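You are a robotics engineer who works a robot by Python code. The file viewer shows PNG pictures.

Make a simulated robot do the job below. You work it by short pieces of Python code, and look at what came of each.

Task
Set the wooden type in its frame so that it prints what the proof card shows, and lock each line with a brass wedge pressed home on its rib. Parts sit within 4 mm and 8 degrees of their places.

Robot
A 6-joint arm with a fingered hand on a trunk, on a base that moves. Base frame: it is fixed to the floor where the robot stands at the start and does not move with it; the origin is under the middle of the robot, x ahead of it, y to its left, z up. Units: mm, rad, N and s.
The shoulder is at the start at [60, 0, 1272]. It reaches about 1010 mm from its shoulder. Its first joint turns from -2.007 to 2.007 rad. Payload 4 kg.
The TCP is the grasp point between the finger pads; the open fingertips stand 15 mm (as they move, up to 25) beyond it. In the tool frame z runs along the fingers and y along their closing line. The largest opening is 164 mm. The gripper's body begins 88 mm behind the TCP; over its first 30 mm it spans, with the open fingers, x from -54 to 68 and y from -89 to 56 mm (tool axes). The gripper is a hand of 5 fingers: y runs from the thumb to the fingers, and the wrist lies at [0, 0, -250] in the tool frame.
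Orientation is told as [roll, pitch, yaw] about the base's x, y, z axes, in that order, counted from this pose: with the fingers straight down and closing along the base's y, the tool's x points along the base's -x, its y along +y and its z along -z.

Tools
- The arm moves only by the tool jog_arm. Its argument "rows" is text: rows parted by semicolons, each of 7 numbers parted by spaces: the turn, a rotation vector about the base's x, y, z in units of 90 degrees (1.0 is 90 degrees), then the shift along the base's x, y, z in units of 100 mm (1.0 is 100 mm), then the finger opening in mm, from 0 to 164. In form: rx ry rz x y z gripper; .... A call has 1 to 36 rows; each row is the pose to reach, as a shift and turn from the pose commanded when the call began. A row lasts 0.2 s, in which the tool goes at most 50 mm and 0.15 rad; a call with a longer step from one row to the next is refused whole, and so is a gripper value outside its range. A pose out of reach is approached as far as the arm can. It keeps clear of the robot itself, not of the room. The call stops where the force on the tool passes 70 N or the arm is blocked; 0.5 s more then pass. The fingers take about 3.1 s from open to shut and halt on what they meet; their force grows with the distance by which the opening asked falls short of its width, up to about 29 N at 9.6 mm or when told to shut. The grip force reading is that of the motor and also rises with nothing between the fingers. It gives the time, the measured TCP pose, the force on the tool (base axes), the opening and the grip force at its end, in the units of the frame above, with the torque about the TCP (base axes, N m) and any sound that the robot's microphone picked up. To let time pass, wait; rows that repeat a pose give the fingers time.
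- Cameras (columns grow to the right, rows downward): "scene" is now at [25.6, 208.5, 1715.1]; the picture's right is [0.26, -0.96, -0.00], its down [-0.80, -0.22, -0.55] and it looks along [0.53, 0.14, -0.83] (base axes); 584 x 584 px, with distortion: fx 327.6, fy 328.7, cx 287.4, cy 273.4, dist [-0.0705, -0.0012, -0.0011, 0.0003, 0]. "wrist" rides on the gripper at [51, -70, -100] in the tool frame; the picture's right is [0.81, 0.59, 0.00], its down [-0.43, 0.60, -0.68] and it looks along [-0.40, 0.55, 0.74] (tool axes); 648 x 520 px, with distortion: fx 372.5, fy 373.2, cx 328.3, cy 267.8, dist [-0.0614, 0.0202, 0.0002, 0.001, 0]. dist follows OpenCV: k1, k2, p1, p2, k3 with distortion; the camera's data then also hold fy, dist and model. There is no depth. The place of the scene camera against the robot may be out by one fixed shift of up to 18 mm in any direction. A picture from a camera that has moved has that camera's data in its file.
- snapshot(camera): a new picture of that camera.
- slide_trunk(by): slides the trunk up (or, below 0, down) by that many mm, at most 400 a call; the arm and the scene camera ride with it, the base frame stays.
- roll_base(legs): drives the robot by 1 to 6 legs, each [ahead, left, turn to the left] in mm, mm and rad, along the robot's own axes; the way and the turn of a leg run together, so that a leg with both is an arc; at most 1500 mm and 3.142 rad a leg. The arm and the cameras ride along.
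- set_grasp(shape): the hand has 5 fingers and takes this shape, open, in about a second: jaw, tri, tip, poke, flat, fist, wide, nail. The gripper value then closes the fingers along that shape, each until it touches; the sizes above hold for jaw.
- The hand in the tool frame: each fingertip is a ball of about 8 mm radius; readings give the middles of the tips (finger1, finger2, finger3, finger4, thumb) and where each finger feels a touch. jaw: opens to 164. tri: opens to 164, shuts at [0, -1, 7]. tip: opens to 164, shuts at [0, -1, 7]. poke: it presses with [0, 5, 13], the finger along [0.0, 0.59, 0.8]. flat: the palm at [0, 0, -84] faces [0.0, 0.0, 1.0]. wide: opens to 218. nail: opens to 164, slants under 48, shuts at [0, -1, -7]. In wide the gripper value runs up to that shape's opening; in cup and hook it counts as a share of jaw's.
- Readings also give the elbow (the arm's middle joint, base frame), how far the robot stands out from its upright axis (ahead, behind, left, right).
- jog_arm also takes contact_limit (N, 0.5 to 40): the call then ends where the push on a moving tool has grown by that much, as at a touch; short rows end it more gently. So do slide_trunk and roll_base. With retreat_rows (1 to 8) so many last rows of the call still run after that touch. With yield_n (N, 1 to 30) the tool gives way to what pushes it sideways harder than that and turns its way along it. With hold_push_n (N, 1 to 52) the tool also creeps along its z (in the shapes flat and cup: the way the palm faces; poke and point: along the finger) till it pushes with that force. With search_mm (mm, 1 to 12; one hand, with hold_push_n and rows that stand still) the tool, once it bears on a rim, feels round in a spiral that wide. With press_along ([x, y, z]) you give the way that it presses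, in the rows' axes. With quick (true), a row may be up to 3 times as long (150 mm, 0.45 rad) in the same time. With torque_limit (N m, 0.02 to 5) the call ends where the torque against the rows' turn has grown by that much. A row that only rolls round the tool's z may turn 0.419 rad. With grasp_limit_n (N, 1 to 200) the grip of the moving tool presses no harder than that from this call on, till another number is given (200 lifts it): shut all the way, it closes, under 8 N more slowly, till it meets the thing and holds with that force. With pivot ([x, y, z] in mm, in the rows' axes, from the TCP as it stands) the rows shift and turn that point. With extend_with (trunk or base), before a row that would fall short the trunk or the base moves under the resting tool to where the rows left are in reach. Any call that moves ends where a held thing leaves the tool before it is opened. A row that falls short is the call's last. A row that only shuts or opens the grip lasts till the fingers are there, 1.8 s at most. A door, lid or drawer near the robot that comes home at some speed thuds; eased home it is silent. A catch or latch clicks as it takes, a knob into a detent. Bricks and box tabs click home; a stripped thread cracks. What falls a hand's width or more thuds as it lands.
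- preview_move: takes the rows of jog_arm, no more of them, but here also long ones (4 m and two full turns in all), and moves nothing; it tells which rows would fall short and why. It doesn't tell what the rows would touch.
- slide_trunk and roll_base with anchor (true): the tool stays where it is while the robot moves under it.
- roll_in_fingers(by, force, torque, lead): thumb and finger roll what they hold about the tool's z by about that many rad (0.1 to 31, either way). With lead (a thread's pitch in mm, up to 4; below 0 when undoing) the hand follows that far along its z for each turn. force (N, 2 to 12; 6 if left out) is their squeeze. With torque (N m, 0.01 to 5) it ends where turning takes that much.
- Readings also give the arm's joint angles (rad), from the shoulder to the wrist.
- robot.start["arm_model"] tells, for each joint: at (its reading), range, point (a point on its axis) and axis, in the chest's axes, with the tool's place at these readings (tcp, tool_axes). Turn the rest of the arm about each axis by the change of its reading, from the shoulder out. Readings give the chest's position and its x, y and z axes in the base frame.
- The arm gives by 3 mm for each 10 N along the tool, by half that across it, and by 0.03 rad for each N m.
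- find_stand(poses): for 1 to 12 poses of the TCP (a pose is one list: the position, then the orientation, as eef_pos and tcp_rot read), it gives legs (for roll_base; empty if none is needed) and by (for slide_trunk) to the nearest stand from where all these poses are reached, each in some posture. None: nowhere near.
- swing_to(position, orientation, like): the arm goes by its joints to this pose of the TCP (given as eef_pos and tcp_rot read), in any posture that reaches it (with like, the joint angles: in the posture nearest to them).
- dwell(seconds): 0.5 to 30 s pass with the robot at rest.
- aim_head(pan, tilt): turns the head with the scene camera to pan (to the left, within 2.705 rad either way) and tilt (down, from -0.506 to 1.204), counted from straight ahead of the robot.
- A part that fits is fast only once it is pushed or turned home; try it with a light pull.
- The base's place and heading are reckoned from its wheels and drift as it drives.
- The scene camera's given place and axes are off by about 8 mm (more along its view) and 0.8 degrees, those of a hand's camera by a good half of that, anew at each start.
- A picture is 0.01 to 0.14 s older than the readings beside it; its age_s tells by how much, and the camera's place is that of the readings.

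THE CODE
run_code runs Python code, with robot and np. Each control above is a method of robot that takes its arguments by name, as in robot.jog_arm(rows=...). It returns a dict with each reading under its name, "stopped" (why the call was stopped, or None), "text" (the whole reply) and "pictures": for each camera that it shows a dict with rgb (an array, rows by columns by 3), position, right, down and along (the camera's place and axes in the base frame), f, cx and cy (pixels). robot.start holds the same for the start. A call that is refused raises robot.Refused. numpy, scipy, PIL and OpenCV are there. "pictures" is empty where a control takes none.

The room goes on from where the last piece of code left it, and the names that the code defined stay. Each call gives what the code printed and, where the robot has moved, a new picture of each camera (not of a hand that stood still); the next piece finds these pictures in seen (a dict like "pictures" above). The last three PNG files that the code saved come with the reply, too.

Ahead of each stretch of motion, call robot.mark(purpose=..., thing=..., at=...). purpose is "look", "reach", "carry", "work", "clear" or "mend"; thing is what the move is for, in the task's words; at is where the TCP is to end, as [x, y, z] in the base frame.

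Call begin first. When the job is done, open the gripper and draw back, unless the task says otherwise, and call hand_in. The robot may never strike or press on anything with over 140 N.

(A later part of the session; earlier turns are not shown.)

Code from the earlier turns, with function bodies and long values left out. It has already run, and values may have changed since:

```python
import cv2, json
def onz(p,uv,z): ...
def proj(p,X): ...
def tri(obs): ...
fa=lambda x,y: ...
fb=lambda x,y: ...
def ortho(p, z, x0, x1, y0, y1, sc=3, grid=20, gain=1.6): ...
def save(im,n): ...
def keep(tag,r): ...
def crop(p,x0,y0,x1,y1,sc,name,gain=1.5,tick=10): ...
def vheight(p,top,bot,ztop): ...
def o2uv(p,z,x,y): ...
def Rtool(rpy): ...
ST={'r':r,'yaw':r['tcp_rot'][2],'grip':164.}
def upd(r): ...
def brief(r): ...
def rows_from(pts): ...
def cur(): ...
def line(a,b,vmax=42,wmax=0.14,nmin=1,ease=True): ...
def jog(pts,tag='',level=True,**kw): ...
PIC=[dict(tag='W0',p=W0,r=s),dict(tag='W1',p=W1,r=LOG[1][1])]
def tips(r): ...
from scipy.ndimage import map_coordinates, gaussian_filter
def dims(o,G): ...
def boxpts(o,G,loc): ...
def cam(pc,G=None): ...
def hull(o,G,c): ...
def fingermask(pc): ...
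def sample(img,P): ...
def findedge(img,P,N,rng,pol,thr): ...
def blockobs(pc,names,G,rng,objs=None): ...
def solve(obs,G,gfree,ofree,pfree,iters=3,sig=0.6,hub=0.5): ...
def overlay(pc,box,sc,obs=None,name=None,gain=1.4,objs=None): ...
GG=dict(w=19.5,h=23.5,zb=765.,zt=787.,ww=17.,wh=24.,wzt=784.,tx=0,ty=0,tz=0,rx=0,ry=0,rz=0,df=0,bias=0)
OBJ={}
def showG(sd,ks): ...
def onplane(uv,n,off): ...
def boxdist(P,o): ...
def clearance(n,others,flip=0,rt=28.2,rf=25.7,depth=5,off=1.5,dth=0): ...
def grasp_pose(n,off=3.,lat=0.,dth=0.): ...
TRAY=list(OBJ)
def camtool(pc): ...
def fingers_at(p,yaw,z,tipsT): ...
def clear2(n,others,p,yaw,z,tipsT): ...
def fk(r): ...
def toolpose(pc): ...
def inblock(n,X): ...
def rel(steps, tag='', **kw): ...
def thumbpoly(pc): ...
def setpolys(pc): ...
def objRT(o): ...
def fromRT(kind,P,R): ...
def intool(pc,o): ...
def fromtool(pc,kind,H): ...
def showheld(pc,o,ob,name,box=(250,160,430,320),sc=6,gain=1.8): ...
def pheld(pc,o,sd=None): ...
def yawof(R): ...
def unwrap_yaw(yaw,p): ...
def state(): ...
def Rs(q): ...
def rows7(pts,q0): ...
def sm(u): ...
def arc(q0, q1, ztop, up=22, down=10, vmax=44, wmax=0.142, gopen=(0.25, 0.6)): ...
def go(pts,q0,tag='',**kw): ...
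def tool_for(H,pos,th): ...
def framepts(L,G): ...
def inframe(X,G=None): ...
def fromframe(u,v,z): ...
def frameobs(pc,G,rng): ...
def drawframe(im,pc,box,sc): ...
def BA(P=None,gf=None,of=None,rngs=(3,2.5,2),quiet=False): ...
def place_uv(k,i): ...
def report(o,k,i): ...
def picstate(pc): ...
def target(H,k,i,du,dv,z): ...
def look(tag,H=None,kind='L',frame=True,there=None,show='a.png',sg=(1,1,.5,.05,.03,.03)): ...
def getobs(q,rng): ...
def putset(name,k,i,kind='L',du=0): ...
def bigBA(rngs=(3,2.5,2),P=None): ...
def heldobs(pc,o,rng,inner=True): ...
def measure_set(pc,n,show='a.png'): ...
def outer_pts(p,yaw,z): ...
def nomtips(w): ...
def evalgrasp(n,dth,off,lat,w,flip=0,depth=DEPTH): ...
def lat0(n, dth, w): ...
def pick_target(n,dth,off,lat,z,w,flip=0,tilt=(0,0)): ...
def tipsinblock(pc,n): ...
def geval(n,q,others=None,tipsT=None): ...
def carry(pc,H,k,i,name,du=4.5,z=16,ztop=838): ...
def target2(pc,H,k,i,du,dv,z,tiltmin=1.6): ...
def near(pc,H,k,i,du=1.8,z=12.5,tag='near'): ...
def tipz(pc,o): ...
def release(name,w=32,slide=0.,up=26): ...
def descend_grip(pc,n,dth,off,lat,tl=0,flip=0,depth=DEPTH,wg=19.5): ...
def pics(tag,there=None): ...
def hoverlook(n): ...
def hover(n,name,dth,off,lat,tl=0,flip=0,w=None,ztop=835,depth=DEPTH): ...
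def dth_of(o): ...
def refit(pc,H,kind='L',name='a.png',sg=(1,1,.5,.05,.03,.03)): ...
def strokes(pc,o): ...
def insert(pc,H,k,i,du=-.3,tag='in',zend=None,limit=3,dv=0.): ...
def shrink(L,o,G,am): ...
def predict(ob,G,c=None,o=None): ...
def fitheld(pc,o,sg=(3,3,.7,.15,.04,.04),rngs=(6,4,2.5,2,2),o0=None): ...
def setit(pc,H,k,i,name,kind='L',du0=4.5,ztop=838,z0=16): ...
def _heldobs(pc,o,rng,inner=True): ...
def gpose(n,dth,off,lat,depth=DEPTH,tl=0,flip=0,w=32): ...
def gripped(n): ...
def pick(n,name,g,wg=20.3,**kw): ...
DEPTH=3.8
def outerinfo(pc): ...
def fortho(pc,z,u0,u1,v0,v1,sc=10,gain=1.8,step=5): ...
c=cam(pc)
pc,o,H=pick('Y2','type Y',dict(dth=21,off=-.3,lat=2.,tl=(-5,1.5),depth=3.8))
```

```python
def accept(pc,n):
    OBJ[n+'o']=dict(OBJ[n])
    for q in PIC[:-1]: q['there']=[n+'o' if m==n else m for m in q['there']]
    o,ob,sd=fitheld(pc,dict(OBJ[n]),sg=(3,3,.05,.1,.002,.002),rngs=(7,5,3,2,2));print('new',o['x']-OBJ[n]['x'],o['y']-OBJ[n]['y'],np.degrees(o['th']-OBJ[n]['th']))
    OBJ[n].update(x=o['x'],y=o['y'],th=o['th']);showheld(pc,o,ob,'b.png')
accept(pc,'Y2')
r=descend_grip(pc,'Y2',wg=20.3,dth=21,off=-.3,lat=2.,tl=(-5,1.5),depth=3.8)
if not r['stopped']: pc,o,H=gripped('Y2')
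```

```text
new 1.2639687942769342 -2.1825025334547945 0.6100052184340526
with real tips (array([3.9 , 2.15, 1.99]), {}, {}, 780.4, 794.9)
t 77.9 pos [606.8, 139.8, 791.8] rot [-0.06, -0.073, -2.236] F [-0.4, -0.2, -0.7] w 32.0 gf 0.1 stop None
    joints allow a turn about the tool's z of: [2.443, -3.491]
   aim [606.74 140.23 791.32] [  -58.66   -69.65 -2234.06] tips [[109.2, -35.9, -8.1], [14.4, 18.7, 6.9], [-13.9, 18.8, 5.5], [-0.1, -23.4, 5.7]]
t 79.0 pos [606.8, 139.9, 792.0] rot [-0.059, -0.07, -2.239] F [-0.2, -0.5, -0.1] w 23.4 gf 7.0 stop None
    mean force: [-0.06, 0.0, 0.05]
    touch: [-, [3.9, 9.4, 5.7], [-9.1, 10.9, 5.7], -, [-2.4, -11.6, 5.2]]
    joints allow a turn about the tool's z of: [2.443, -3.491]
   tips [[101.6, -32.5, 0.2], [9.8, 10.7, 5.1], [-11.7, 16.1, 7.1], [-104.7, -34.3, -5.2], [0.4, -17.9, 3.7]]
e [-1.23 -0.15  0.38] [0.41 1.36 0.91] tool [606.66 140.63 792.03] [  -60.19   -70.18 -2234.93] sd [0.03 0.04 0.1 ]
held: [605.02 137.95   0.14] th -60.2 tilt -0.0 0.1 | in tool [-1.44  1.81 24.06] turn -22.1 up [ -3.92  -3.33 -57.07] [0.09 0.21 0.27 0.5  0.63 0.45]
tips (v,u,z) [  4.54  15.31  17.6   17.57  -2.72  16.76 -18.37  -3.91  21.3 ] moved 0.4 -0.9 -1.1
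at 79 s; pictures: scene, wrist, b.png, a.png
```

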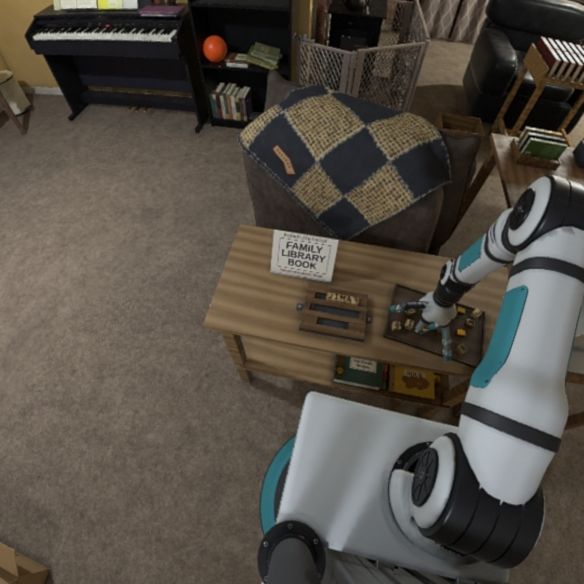

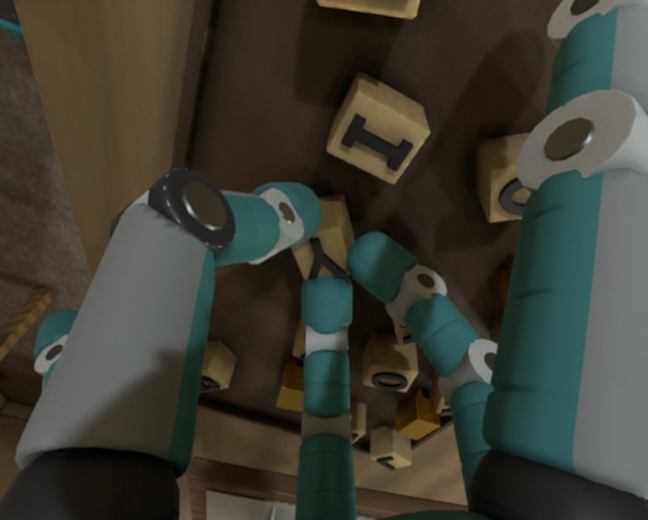

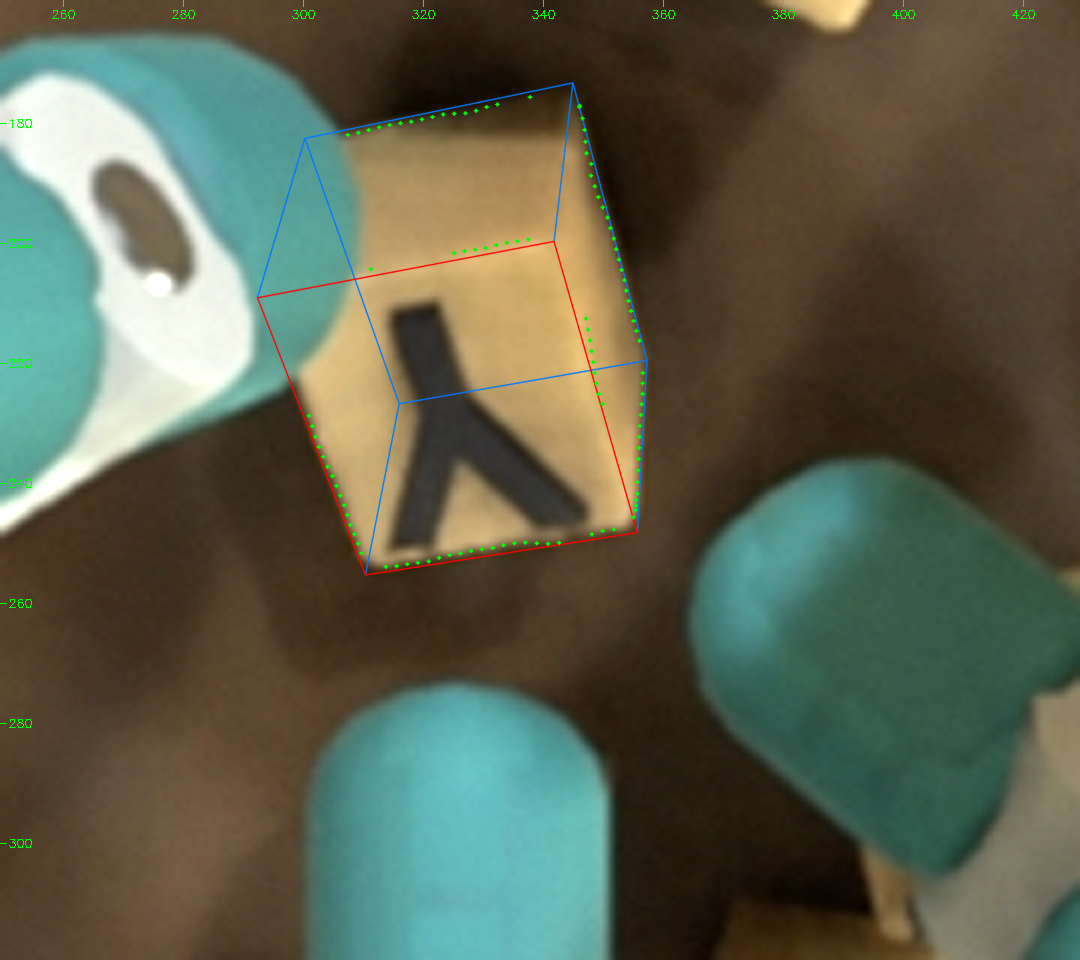

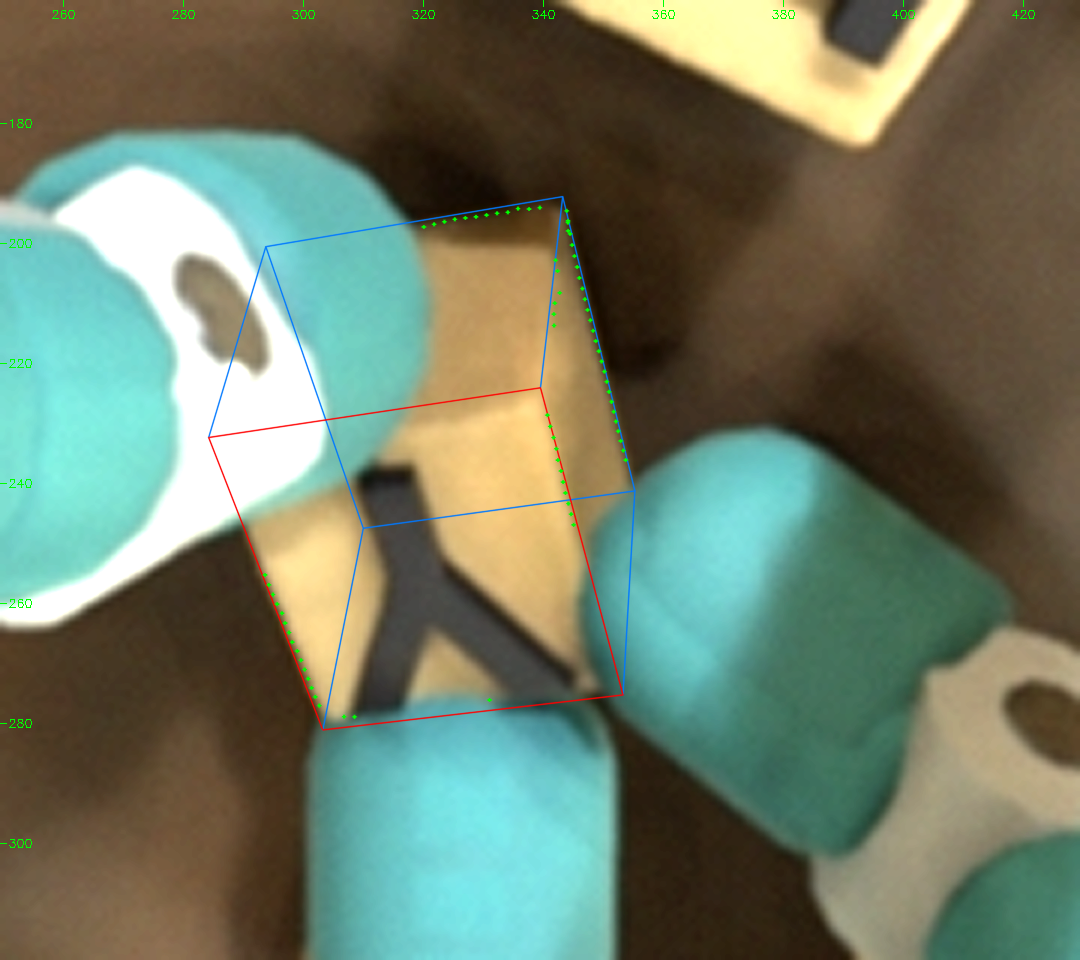

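```python
robot.mark(purpose='mend',thing='type Y, grip too shallow',at=[607,140,789])
OBJ['Y2'].update(x=o['x'],y=o['y'],th=o['th'])
r=robot.jog_arm(rows='0 0 0 0 0 0 30; 0 0 0 0 0 -0.025 30; 0 0 0 0 0 -0.025 30; 0 0 0 0 0 -0.025 20.3');ST['r']=r;keep('regrip',r);brief(r);print(r['fingertips'])
pc,o,H=gripped('Y2')
```

```text
t 81.6 pos [607.0, 140.2, 789.1] rot [-0.059, -0.07, -2.239] F [0.1, 0.4, -0.4] w 24.7 gf 10.0 stop None
    mean force: [0.03, -0.03, -0.12]
    touch: [-, [4.3, 8.3, 4.8], [-9.4, 11.0, 5.8], -, [-2.4, -12.0, 4.8]]
    joints allow a turn about the tool's z of: [2.443, -3.491]
[[100.8, -32.7, -0.7], [9.2, 10.4, 4.7], [-11.9, 15.3, 5.4], [-100.1, -33.0, -1.1], [-0.1, -17.5, 4.9]]
e [-0.84 -0.09 -0.75] [1.11 1.55 1.78] tool [606.4  140.84 789.71] [  -60.39   -71.13 -2235.13] sd [0.03 0.04 0.1 ]
held: [604.   137.23   0.07] th -59.8 tilt 0.0 0.2 | in tool [-2.77  1.66 21.91] turn -21.7 up [ -3.99  -3.3  -57.07] [0.1  0.22 0.27 0.55 0.62 0.47]
tips (v,u,z) [  4.18  15.77  15.8   16.51  -2.05  16.29 -18.3   -3.08  17.86] moved -1.0 -0.7 0.4
at 82 s; pictures: scene, wrist, a.png
```

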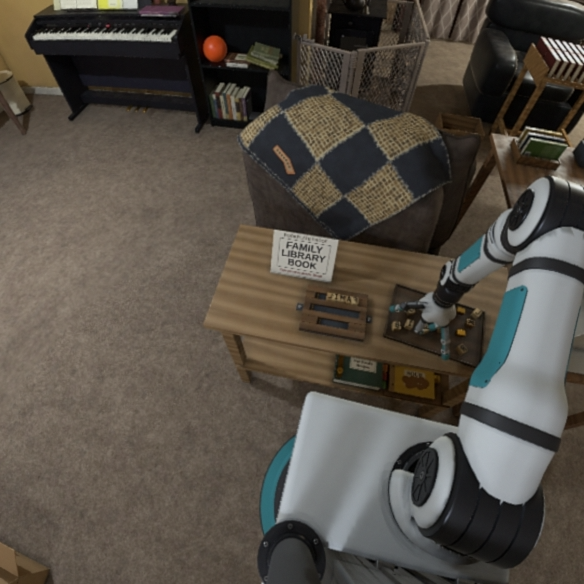

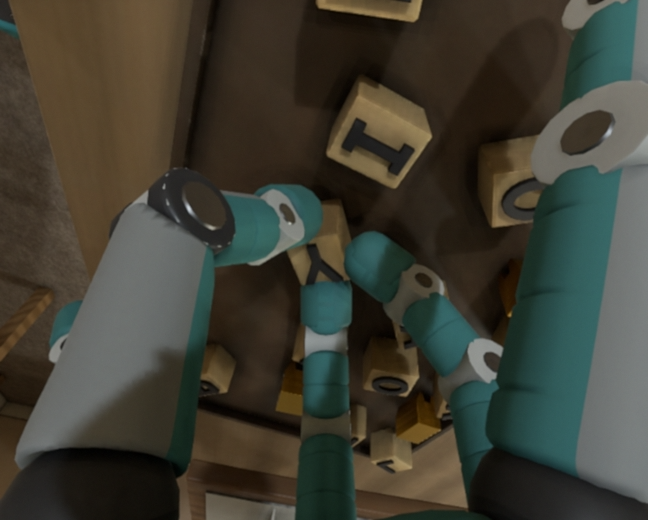

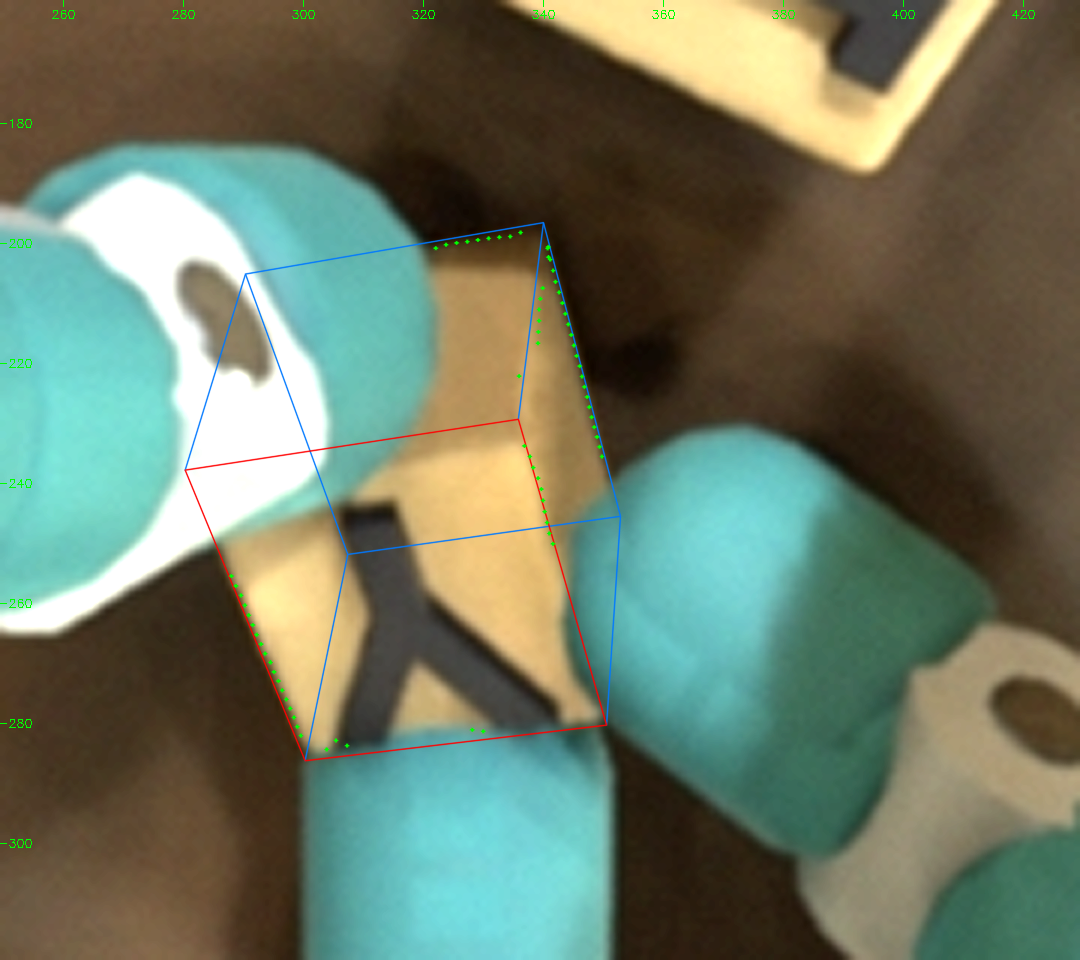

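```python
def setit(pc,H,k,i,name,kind='L',du0=4.5,ztop=838,z0=16,du=.3,dun=1.9):
    r=carry(pc,H,k,i,name,du=du0,ztop=ztop,z=z0)
    if r['stopped']: return pc,None,H,False
    pc,o,H=look(name+' over',H,kind,show='a.png',sg=(1.3,1.3,.4,.07,.04,.04));d=report(o,k,i)
    if abs(d[1])>5 or abs(dth_of(o))>12: return pc,o,H,False
    r=near(pc,H,k,i,du=dun)
    pc,o,H=look(name+' near',H,kind,show='b.png',sg=(1,1,.3,.05,.03,.03));d=report(o,k,i)
    if r['stopped'] or abs(d[1])>1. or abs(dth_of(o))>3.5 or d[0]<dun-2.2: return pc,o,H,False
    r=insert(pc,H,k,i,du=du)
    pc,o,H=look(name+' in',H,kind,show='c.png',sg=(.7,.7,.3,.03,.02,.02));d=report(o,k,i);outerinfo(pc)
    return pc,o,H,d[2]<5
pc,o,H,ok=setit(pc,H,0,5,'type Y, last in the first line',du=-1.,dun=1.5);print(ok)
```

```text
t 84.6 pos [637.3, 472.6, 809.4] rot [-0.057, -0.075, -1.14] F [-0.2, 0.4, 0.0] w 24.7 gf 12.2 stop None
    touch: [-, [2.1, 9.8, 5.1], [-9.5, 10.8, 4.7], -, [-2.1, -12.2, 5.1]]
    joints allow a turn about the tool's z of: [2.793, -3.142]
   aim [638.03 472.28 808.78] [  -57.77   -69.72 -1139.94] tips [[89.3, -28.9, 5.3], [8.0, 11.0, 5.1], [-12.5, 14.7, 4.7], [-0.6, -18.0, 5.1]]
e [-1.15  0.37  0.14] [-0.28 -0.23 -0.35] tool [637.06 472.91 810.01] [  -58.34   -73.17 -1139.35] sd [0.07 0.13 0.17]
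held: [638.75 467.68  20.11] th -0.1 tilt -1.9 1.2 | in tool [-3.84  0.64 22.31] turn -24.7 up [ -2.95  -1.42 -57.21] [0.27 0.1  0.35 0.6  0.53 0.72]
bottom: du 3.71 dv -1.46 z 16.98  dth -3.04 tilt -1.93 1.22
t 85.7 pos [639.0, 468.1, 804.1] rot [-0.034, -0.056, -1.093] F [-0.2, 0.3, 0.1] w 24.6 gf 13.9 stop None
    touch: [-, [1.8, 9.3, 5.1], [-9.1, 10.3, 4.8], -, [-2.1, -13.2, 4.8]]
    joints allow a turn about the tool's z of: [2.793, -2.967]
   aim [638.05 470.12 805.62] [  -33.6    -57.19 -1087.93] tips [[89.3, -28.9, 5.3], [8.2, 11.4, 4.4], [-10.7, 14.3, 4.9], [-0.6, -18.0, 5.1]]
e [-0.44  0.54  0.17] [-0.04  0.13 -0.67] tool [638.57 469.37 805.27] [  -32.7    -56.19 -1092.7 ] sd [0.06 0.15 0.15]
held: [640.54 465.13  15.25] th 3.6 tilt 0.7 0.4 | in tool [-3.43  0.53 22.31] turn -23.7 up [ -3.98  -1.85 -57.13] [0.23 0.08 0.27 0.45 0.42 0.69]
bottom: du 1.07 dv 0.19 z 12.12  dth 0.69 tilt 0.67 0.37
zend 2.099114120771734
t 86.8 pos [638.2, 467.5, 795.9] rot [-0.037, -0.062, -1.1] F [0.3, 0.4, 2.0] w 24.3 gf 12.9 stop None
    touch: [-, [2.4, 9.5, 5.7], [-8.5, 9.9, 5.1], [-88.7, -29.1, 10.9], [-1.3, -13.0, 5.4]]
    joints allow a turn about the tool's z of: [2.793, -2.967]
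   aim [638.54 467.32 795.25] [  -32.7    -56.19 -1104.72] tips [[89.3, -28.9, 5.3], [8.6, 10.9, 3.8], [-10.7, 14.3, 4.9], [0.3, -18.3, 6.3]]
e [-1.23  0.73  1.1 ] [-0.41  0.37 -0.45] tool [639.06 467.35 796.29] [  -35.59   -60.84 -1101.89] sd [0.06 0.17 0.15]
held: [640.17 462.93   6.16] th 3.3 tilt 0.3 0.4 | in tool [-3.08 -0.21 22.45] turn -23.5 up [ -3.93  -1.78 -57.14] [0.33 0.09 0.27 0.49 0.43 0.9 ]
bottom: du -1.11 dv -0.29 z 3.03  dth 0.32 tilt 0.29 0.43
outer tips (u,v,z over floor) [195.04 -19.64  15.54  31.68  51.26  26.24]
True
at 87 s; pictures: scene, wrist, a.png, b.png, c.png
```

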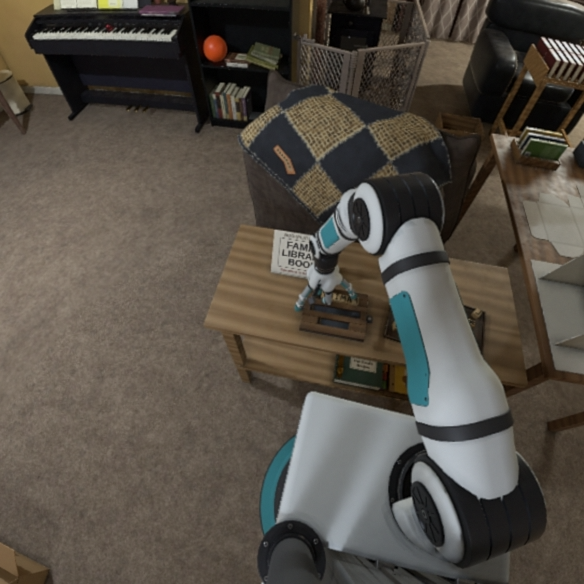

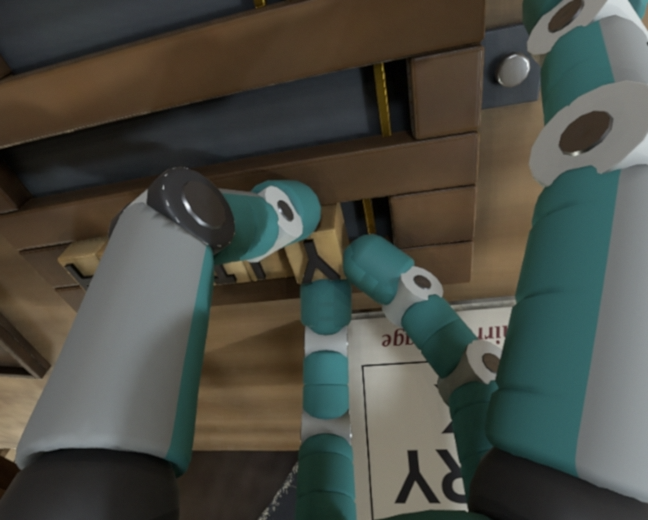

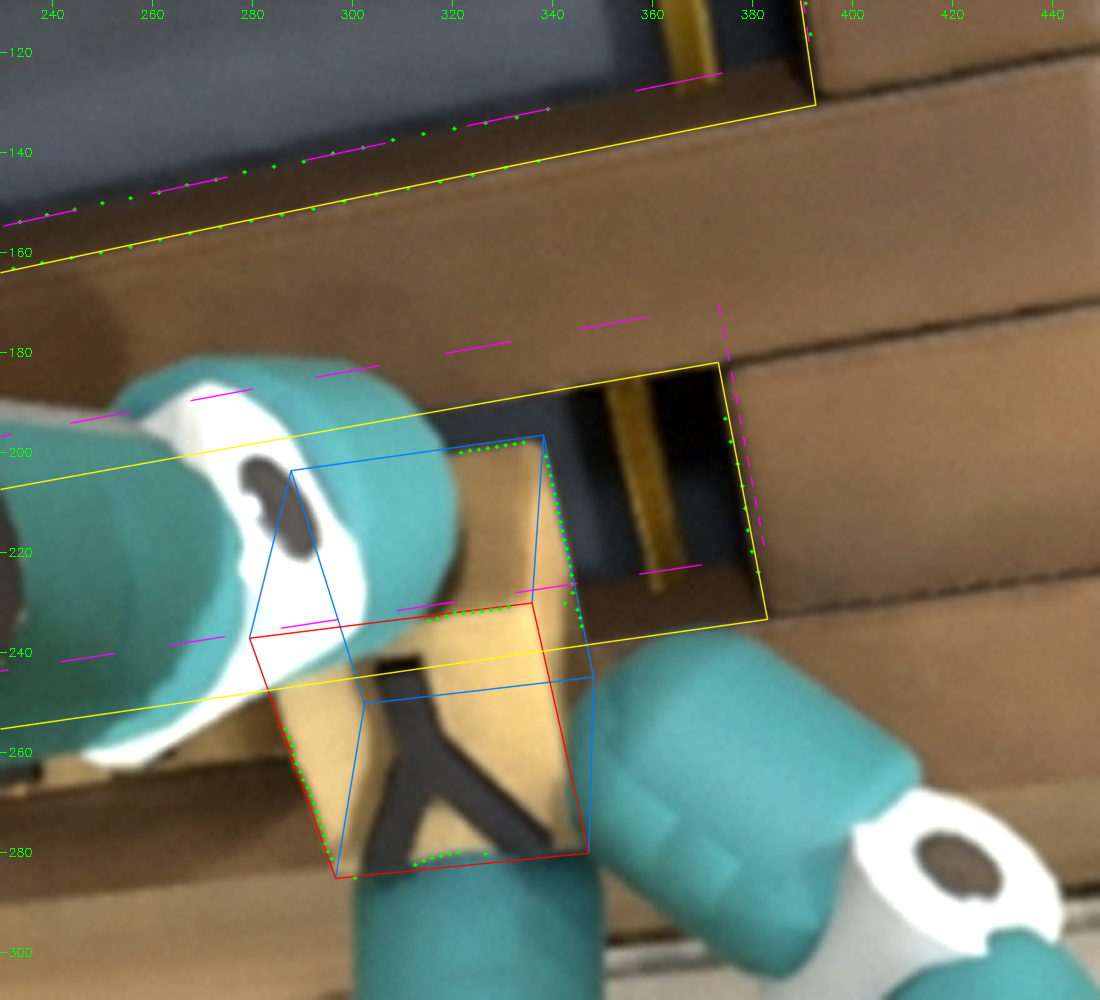

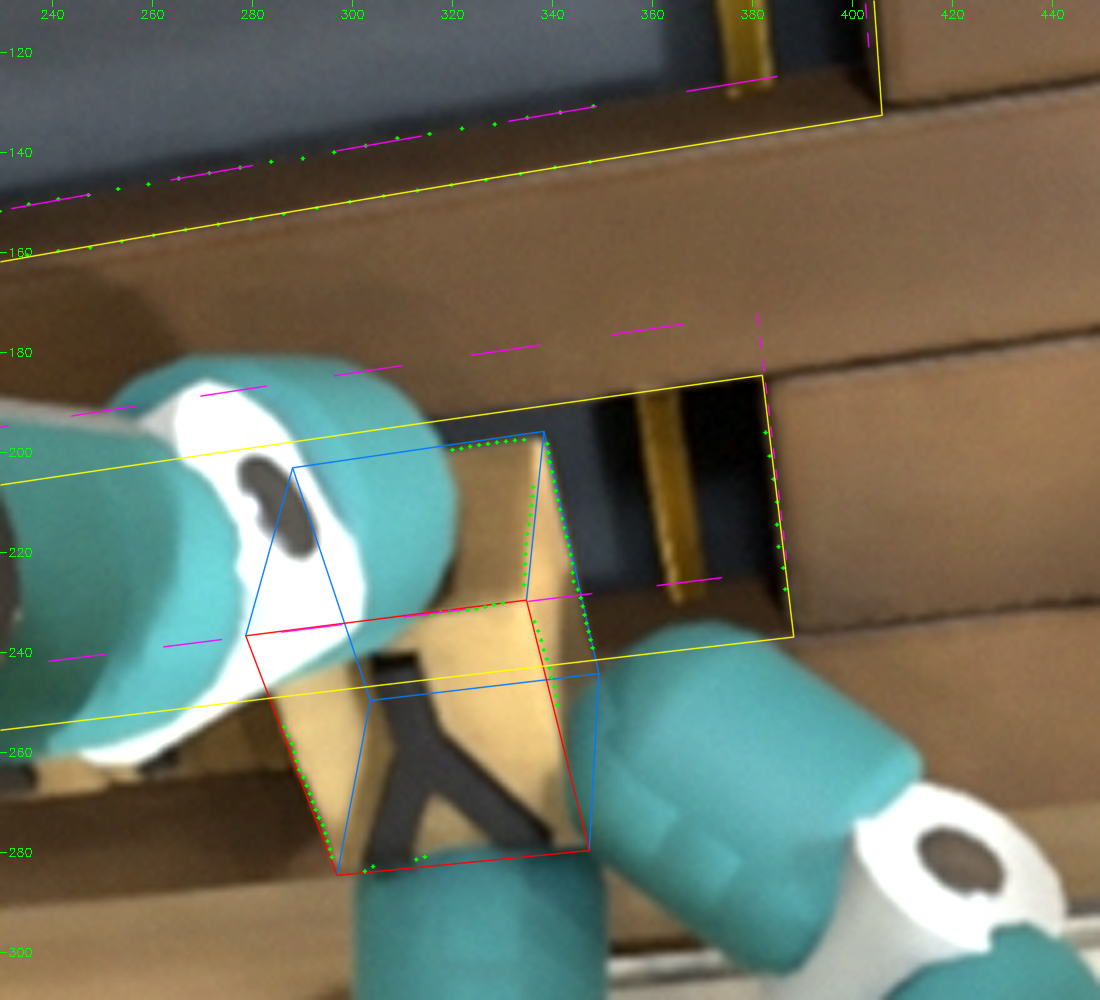

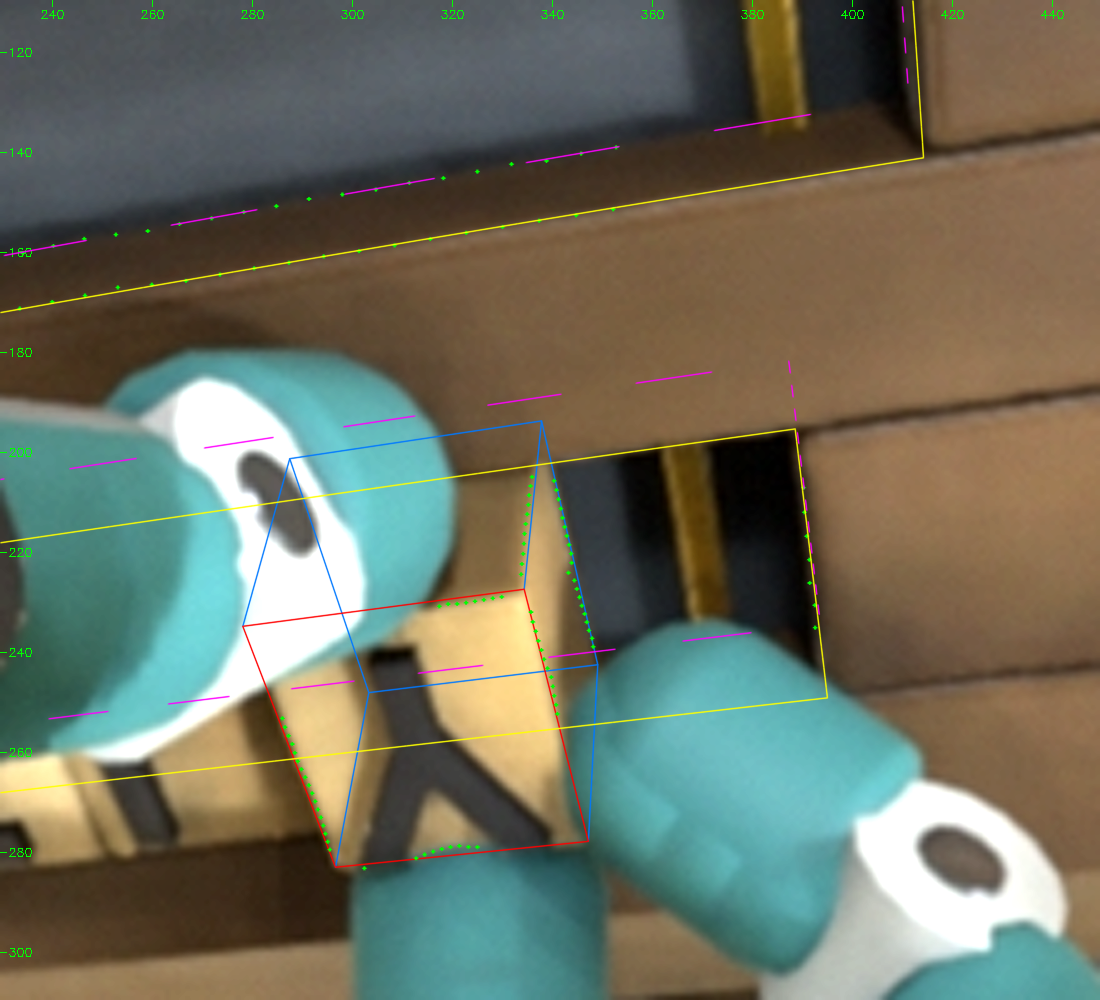

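```python
r=release('type Y',31)
putset('sY',0,5,du=-1.1)
pc,obs=look('Y up');measure_set(pc,'sY',show=None)
save(fortho(pc,22,0,170,15,75,8,1.8,10),'a.png')
for dth in(19,23,26): print(dth,geval('L1',gpose('L1',dth,0,2.,4.2,w=31)))
```

```text
t 88.7 pos [638.7, 465.1, 820.9] rot [-0.036, -0.057, -1.1] F [0.3, 0.3, 0.4] w 30.1 gf 0.2 stop None
    joints allow a turn about the tool's z of: [2.793, -2.967]
   tips [[109.3, -35.3, -8.5], [12.9, 18.2, 5.8], [-12.8, 19.1, 6.0], [-108.4, -34.5, -7.4], [-0.7, -22.5, 7.4]]
e [-0.8   0.45  0.23] [ 0.39 -0.75  0.6 ] tool [639.34 466.23 820.89] [  -33.21   -55.42 -1101.58] sd [0.08 0.22 0.19]
bottom: du -0.67 dv -0.49 z -0.06  dth 0.15 tilt -0.31 -0.10
19 (array([2.82, 1.9 , 1.66]), {'K': 0.1}, {'Y1': 1.8}, 785.4, 785.4)
23 (array([3.64, 2.32, 1.08]), {'K': 0.2}, {}, 785.4, 785.4)
26 (array([4.24, 2.56, 0.58]), {'K': 0.7}, {}, 785.4, 785.4)
at 89 s; pictures: scene, wrist, a.png
```

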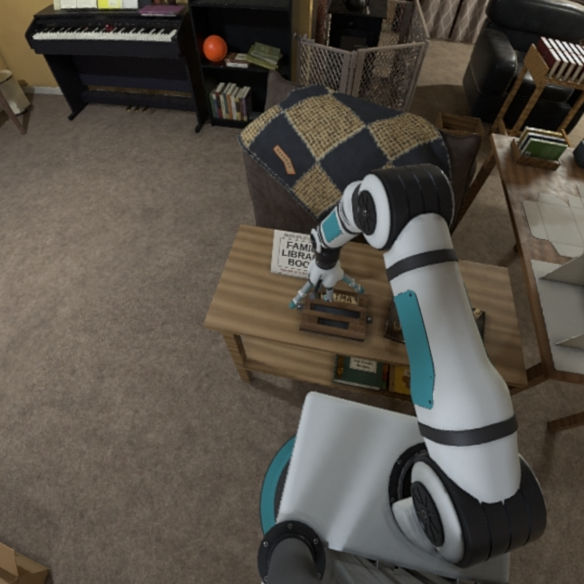

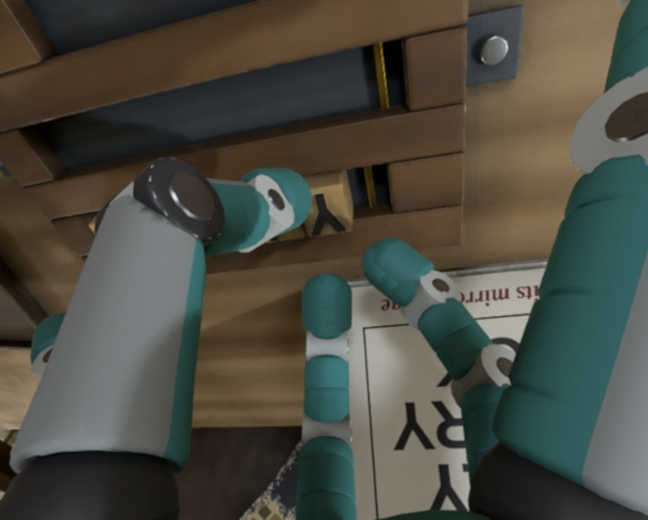

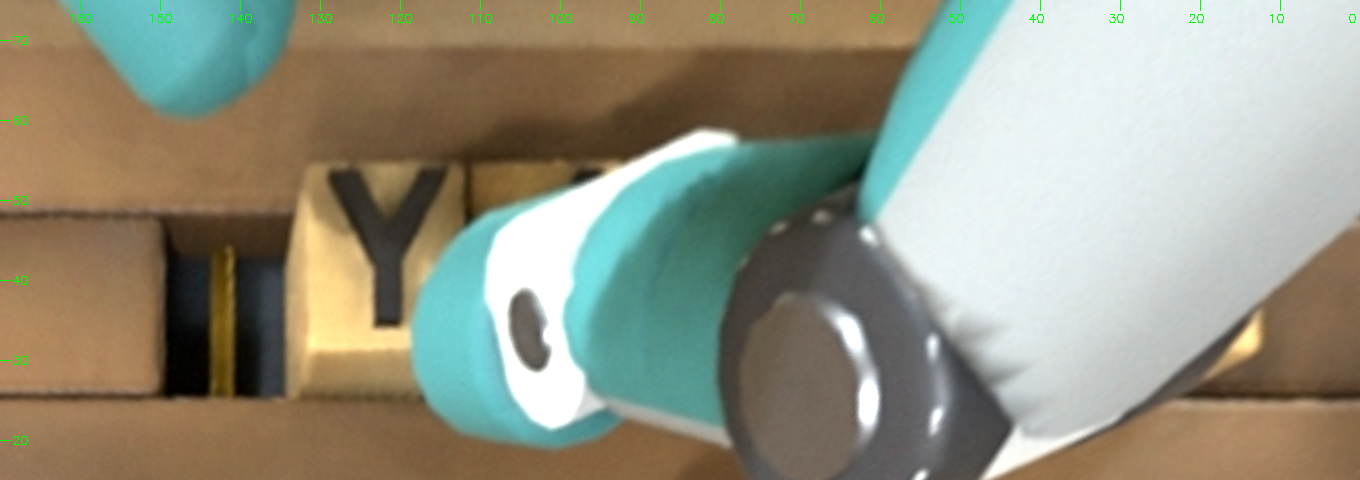

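```python
def hoverlook(n):
    pc,obs=look(n+' hover',frame=False)
    res={b['obj']:round(float(np.median(np.abs(b['res']))),2) for b in obs};print('residuals',res)
    o,ob,sd=fitheld(pc,dict(OBJ[n]),sg=(3,3,.05,.1,.002,.002),rngs=(6,4,2.5,2))
    sh=np.hypot(o['x']-OBJ[n]['x'],o['y']-OBJ[n]['y'])
    print('own fit shift %.2f %.2f %.1f'%(o['x']-OBJ[n]['x'],o['y']-OBJ[n]['y'],np.degrees(o['th']-OBJ[n]['th'])),sum(len(b['L']) for b in ob))
    ok=sh<1.5
    if ok: OBJ[n].update(x=.7*o['x']+.3*OBJ[n]['x'],y=.7*o['y']+.3*OBJ[n]['y'],th=(o['th']+OBJ[n]['th'])/2)
    overlay(pc,(110,0,648,380),2,obs,name='b.png');return pc,ok
pc,o,H=pick('L1','type L',dict(dth=22,off=-.3,lat=2.,tl=-2.5,depth=4.5))
```

```text
plan (array([3.41, 1.93, 1.53]), {'K': 0.0}, {'Y1': 0.4}, 781.6, 789.8)
t 92.6 pos [706.1, -26.0, 810.8] rot [-0.018, -0.044, -1.769] F [-0.2, 0.1, -0.6] w 30.1 gf 0.1 stop None
    joints allow a turn about the tool's z of: [3.142, -2.793]
   aim [703.25 -26.87 810.64] [  -16.35   -40.45 -1767.85] tips [[112.5, -36.8, -11.1], [12.9, 18.2, 5.8], [-12.8, 19.1, 6.0], [-0.7, -22.5, 7.4]]
e [-0.69 -0.3   1.05] [ 0.4  -0.02  0.26] tool [706.32 -26.17 810.52] [  -15.81   -42.19 -1765.59] sd [0.06 0.05 0.1 ]
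residuals {'Y1': 0.46, 'L1': 0.13, 'K': 0.18, 'W2': 0.89}
own fit shift 0.00 0.00 0.1 80
with real tips (array([2.69, 2.11, 0.81]), {'K': -0.1}, {'Y1': 0.4}, 781.6, 789.8)
t 94.0 pos [700.4, -27.7, 790.3] rot [-0.018, -0.044, -1.769] F [0.1, 0.0, -0.9] w 30.1 gf 0.1 stop None
    joints allow a turn about the tool's z of: [3.142, -2.793]
   aim [703.25 -26.86 790.64] [  -15.81   -42.19 -1767.41] tips [[112.5, -36.8, -11.1], [12.9, 18.2, 5.8], [-12.8, 19.1, 6.0], [-0.7, -22.5, 7.4]]
t 95.0 pos [700.6, -27.8, 790.7] rot [-0.018, -0.044, -1.769] F [-0.3, -0.8, 0.1] w 24.7 gf 13.1 stop None
    mean force: [-0.03, -0.1, -0.21]
    touch: [-, [5.4, 10.2, 5.4], [-10.1, 10.4, 6.2], -, [-1.8, -12.0, 5.4]]
    joints allow a turn about the tool's z of: [3.142, -2.793]
   tips [[102.7, -33.6, -2.1], [10.0, 12.4, 4.4], [-13.1, 15.9, 6.1], [-103.0, -33.5, -3.6], [0.2, -16.7, 4.6]]
e [-0.76  0.35 -0.59] [-0.68 -0.09  2.95] tool [700.53 -27.48 789.45] [  -16.1    -43.4  -1763.81] sd [0.05 0.03 0.13]
held: [702.03 -29.43   0.15] th -35.3 tilt 1.2 -0.8 | in tool [-0.71  2.19 21.39] turn -24.2 up [ -3.84  -1.51 -57.15] [0.18 0.17 0.25 0.59 0.53 0.6 ]
tips (v,u,z) [  4.86  15.14  15.96  17.53  -4.56  15.72 -17.66  -5.7   17.19] moved -0.2 -0.5 -2.0
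at 95 s; pictures: scene, wrist, b.png, a.png
```

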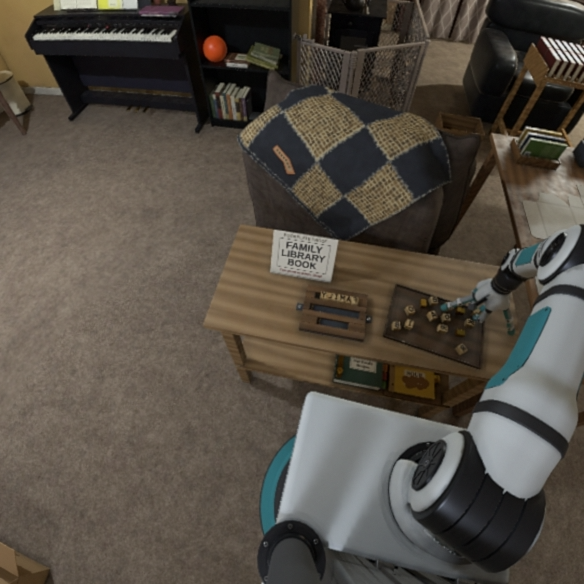

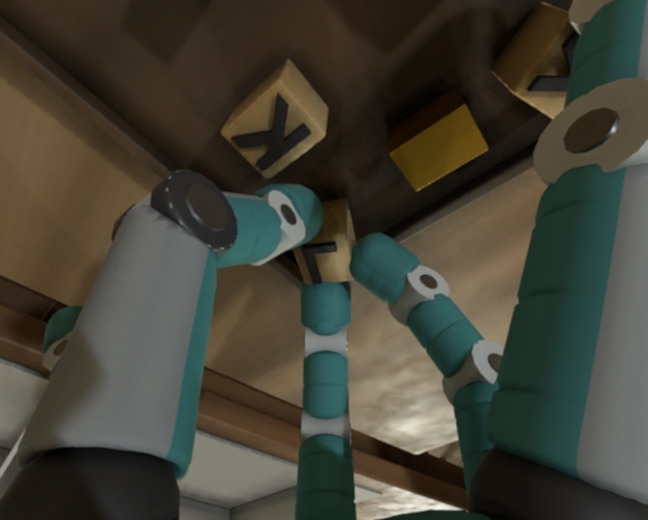

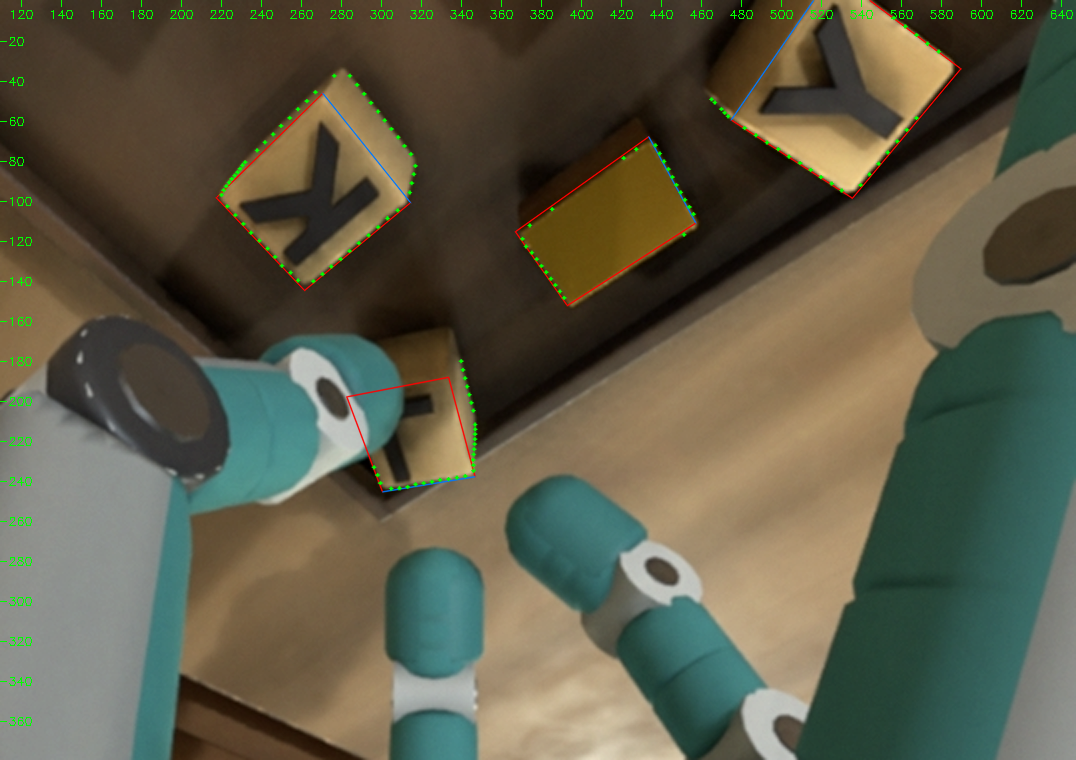

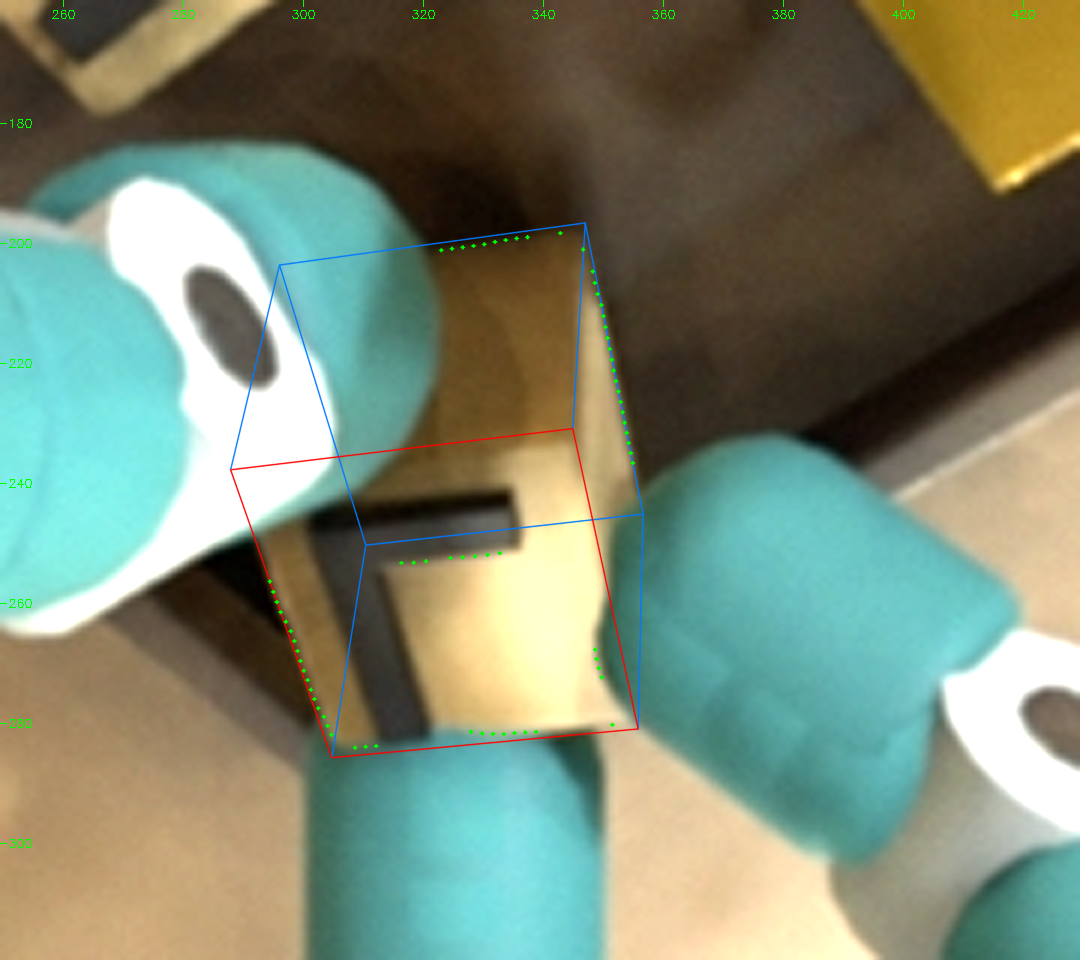

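```python
def near(pc,H,k,i,du=1.8,z=12.5,tag='near'):
    q0,q1=target2(pc,H,k,i,du,0,z);_,qs=target2(pc,H,k,i,*(inframe(objRT(fromtool(pc,'L',H))[0])[:2]-place_uv(k,i)),z)
    q1[:2]=qs[:2]+.9*(q1[:2]-qs[:2])
    m=q0+(q1-q0)*.7;m[2]=q0[2]+(q1[2]-q0[2])*.4
    return go([m,q1,q1],q0,tag,contact_limit=3)
def descend_grip(pc,n,dth,off,lat,tl=0,flip=0,depth=DEPTH,wg=19.5):
    q0=picstate(pc);q1=gpose(n,dth,off,lat,depth,tl,flip,q0[6]);T=np.array(pc['r']['fingertips'])
    print('with real tips',geval(n,q1,tipsT=T))
    if np.linalg.norm((q1-q0)[3:5])<.012: q1[:3]+=(Rtool(q1[3:6])-Rtool([q0[3],q0[4],q1[5]]))@[0,0,6.];q1[3:5]=q0[3:5]
    if 'aim' in pc['r']: q1[:3]+=.3*(q0[:3]-pc['r']['aim'][:3])   # part of the arrival error passes by itself
    a1=q1.copy();a1[2]=min(q0[2],max(q0[2]-3,q1[2]+15));a2=q1.copy();a2[2]=q1[2]+7
    r=go([a1,a2,q1],q0,n+' down',contact_limit=4)
    if r['stopped']: return r
    r=robot.jog_arm(rows='0 0 0 0 0 0 %.1f'%wg);ST['grip']=wg;ST['r']=r;keep(n+' grip',r);brief(r);return r
pc,o,H,ok=setit(pc,H,1,0,'type L, first in the second line',du=.2,dun=1.9);print(ok)
```

```text
t 99.1 pos [598.5, 357.1, 811.5] rot [-0.026, -0.064, -1.1] F [-1.1, -1.0, -0.1] w 22.6 gf 2.9 stop None
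    touch: [-, -, [-8.5, 12.6, 5.8], -, [-2.3, -11.5, 6.2]]
    joints allow a turn about the tool's z of: [2.967, -2.967]
   aim [599.44 355.56 808.41] [  -26.4    -67.03 -1095.75] tips [[96.5, -31.9, 0.7], [10.8, 13.9, 5.5], [-11.0, 14.5, 6.3], [-0.3, -17.5, 6.3]]
e [-0.89 -2.13 -0.4 ] [-0.49  0.68  1.66] tool [598.48 356.23 811.89] [  -25.03   -62.13 -1097.25] sd [0.05 0.09 0.12]
held: [601.34 353.91  22.55] th 1.3 tilt -2.0 -0.4 | in tool [-2.03  2.02 21.54] turn -25.8 up [ -1.61  -0.9  -57.27] [0.27 0.1  0.37 0.41 0.44 0.59]
bottom: du 4.03 dv -0.55 z 19.42  dth -1.69 tilt -1.98 -0.41
t 100.2 pos [599.2, 353.6, 803.0] rot [-0.017, -0.038, -1.069] F [1.0, 0.2, -0.5] w 22.6 gf 3.5 stop None
    touch: [-, [4.3, 9.9, 4.9], [-9.8, 11.4, 6.0], -, [-2.3, -12.1, 6.1]]
    joints allow a turn about the tool's z of: [3.142, -2.793]
   aim [599.13 353.73 805.03] [  -18.45   -38.21 -1068.04] tips [[100.6, -33.8, 0.1], [10.4, 13.2, 4.3], [-10.6, 14.3, 5.6], [-0.3, -17.5, 6.3]]
e [-0.84 -0.16  0.33] [0.15 0.33 1.22] tool [599.79 352.56 803.84] [  -18.01   -36.43 -1066.03] sd [0.05 0.08 0.11]
held: [602.93 350.47  14.46] th 2.0 tilt -1.1 -0.4 | in tool [-2.57  2.12 21.53] turn -26.9 up [ -0.91  -0.82 -57.29] [0.22 0.07 0.29 0.39 0.36 0.56]
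bottom: du 0.52 dv 0.86 z 11.33  dth -0.93 tilt -1.13 -0.39
zend 3.3273768048793766
t 101.3 pos [597.8, 353.3, 795.7] rot [-0.02, -0.039, -1.053] F [1.0, 0.3, 0.2] w 21.8 gf 3.1 stop None
    touch: [-, [4.2, 9.9, 5.0], [-10.4, 11.9, 5.8], -, [-2.7, -11.4, 6.8]]
    joints allow a turn about the tool's z of: [3.142, -2.793]
   aim [598.91 352.15 795.84] [  -18.01   -36.43 -1049.72] tips [[98.7, -31.5, 0.7], [10.4, 13.2, 4.3], [-10.6, 14.3, 5.6], [-0.3, -17.5, 6.3]]
e [-0.29 -0.46 -0.43] [1.02 0.45 0.92] tool [598.02 351.69 795.  ] [  -18.59   -38.83 -1051.82] sd [0.05 0.07 0.12]
held: [600.91 349.63   5.53] th 2.9 tilt -1.0 0.3 | in tool [-2.38  1.89 21.62] turn -26.8 up [ -1.47  -0.31 -57.28] [0.46 0.1  0.28 0.39 0.39 0.81]
bottom: du -0.21 dv -1.20 z 2.39  dth -0.07 tilt -1.03 0.28
outer tips (u,v,z over floor) [ 86.03 -76.55  19.99 -90.33  12.61  28.57]
True
at 101 s; pictures: scene, wrist, a.png, b.png, c.png
```

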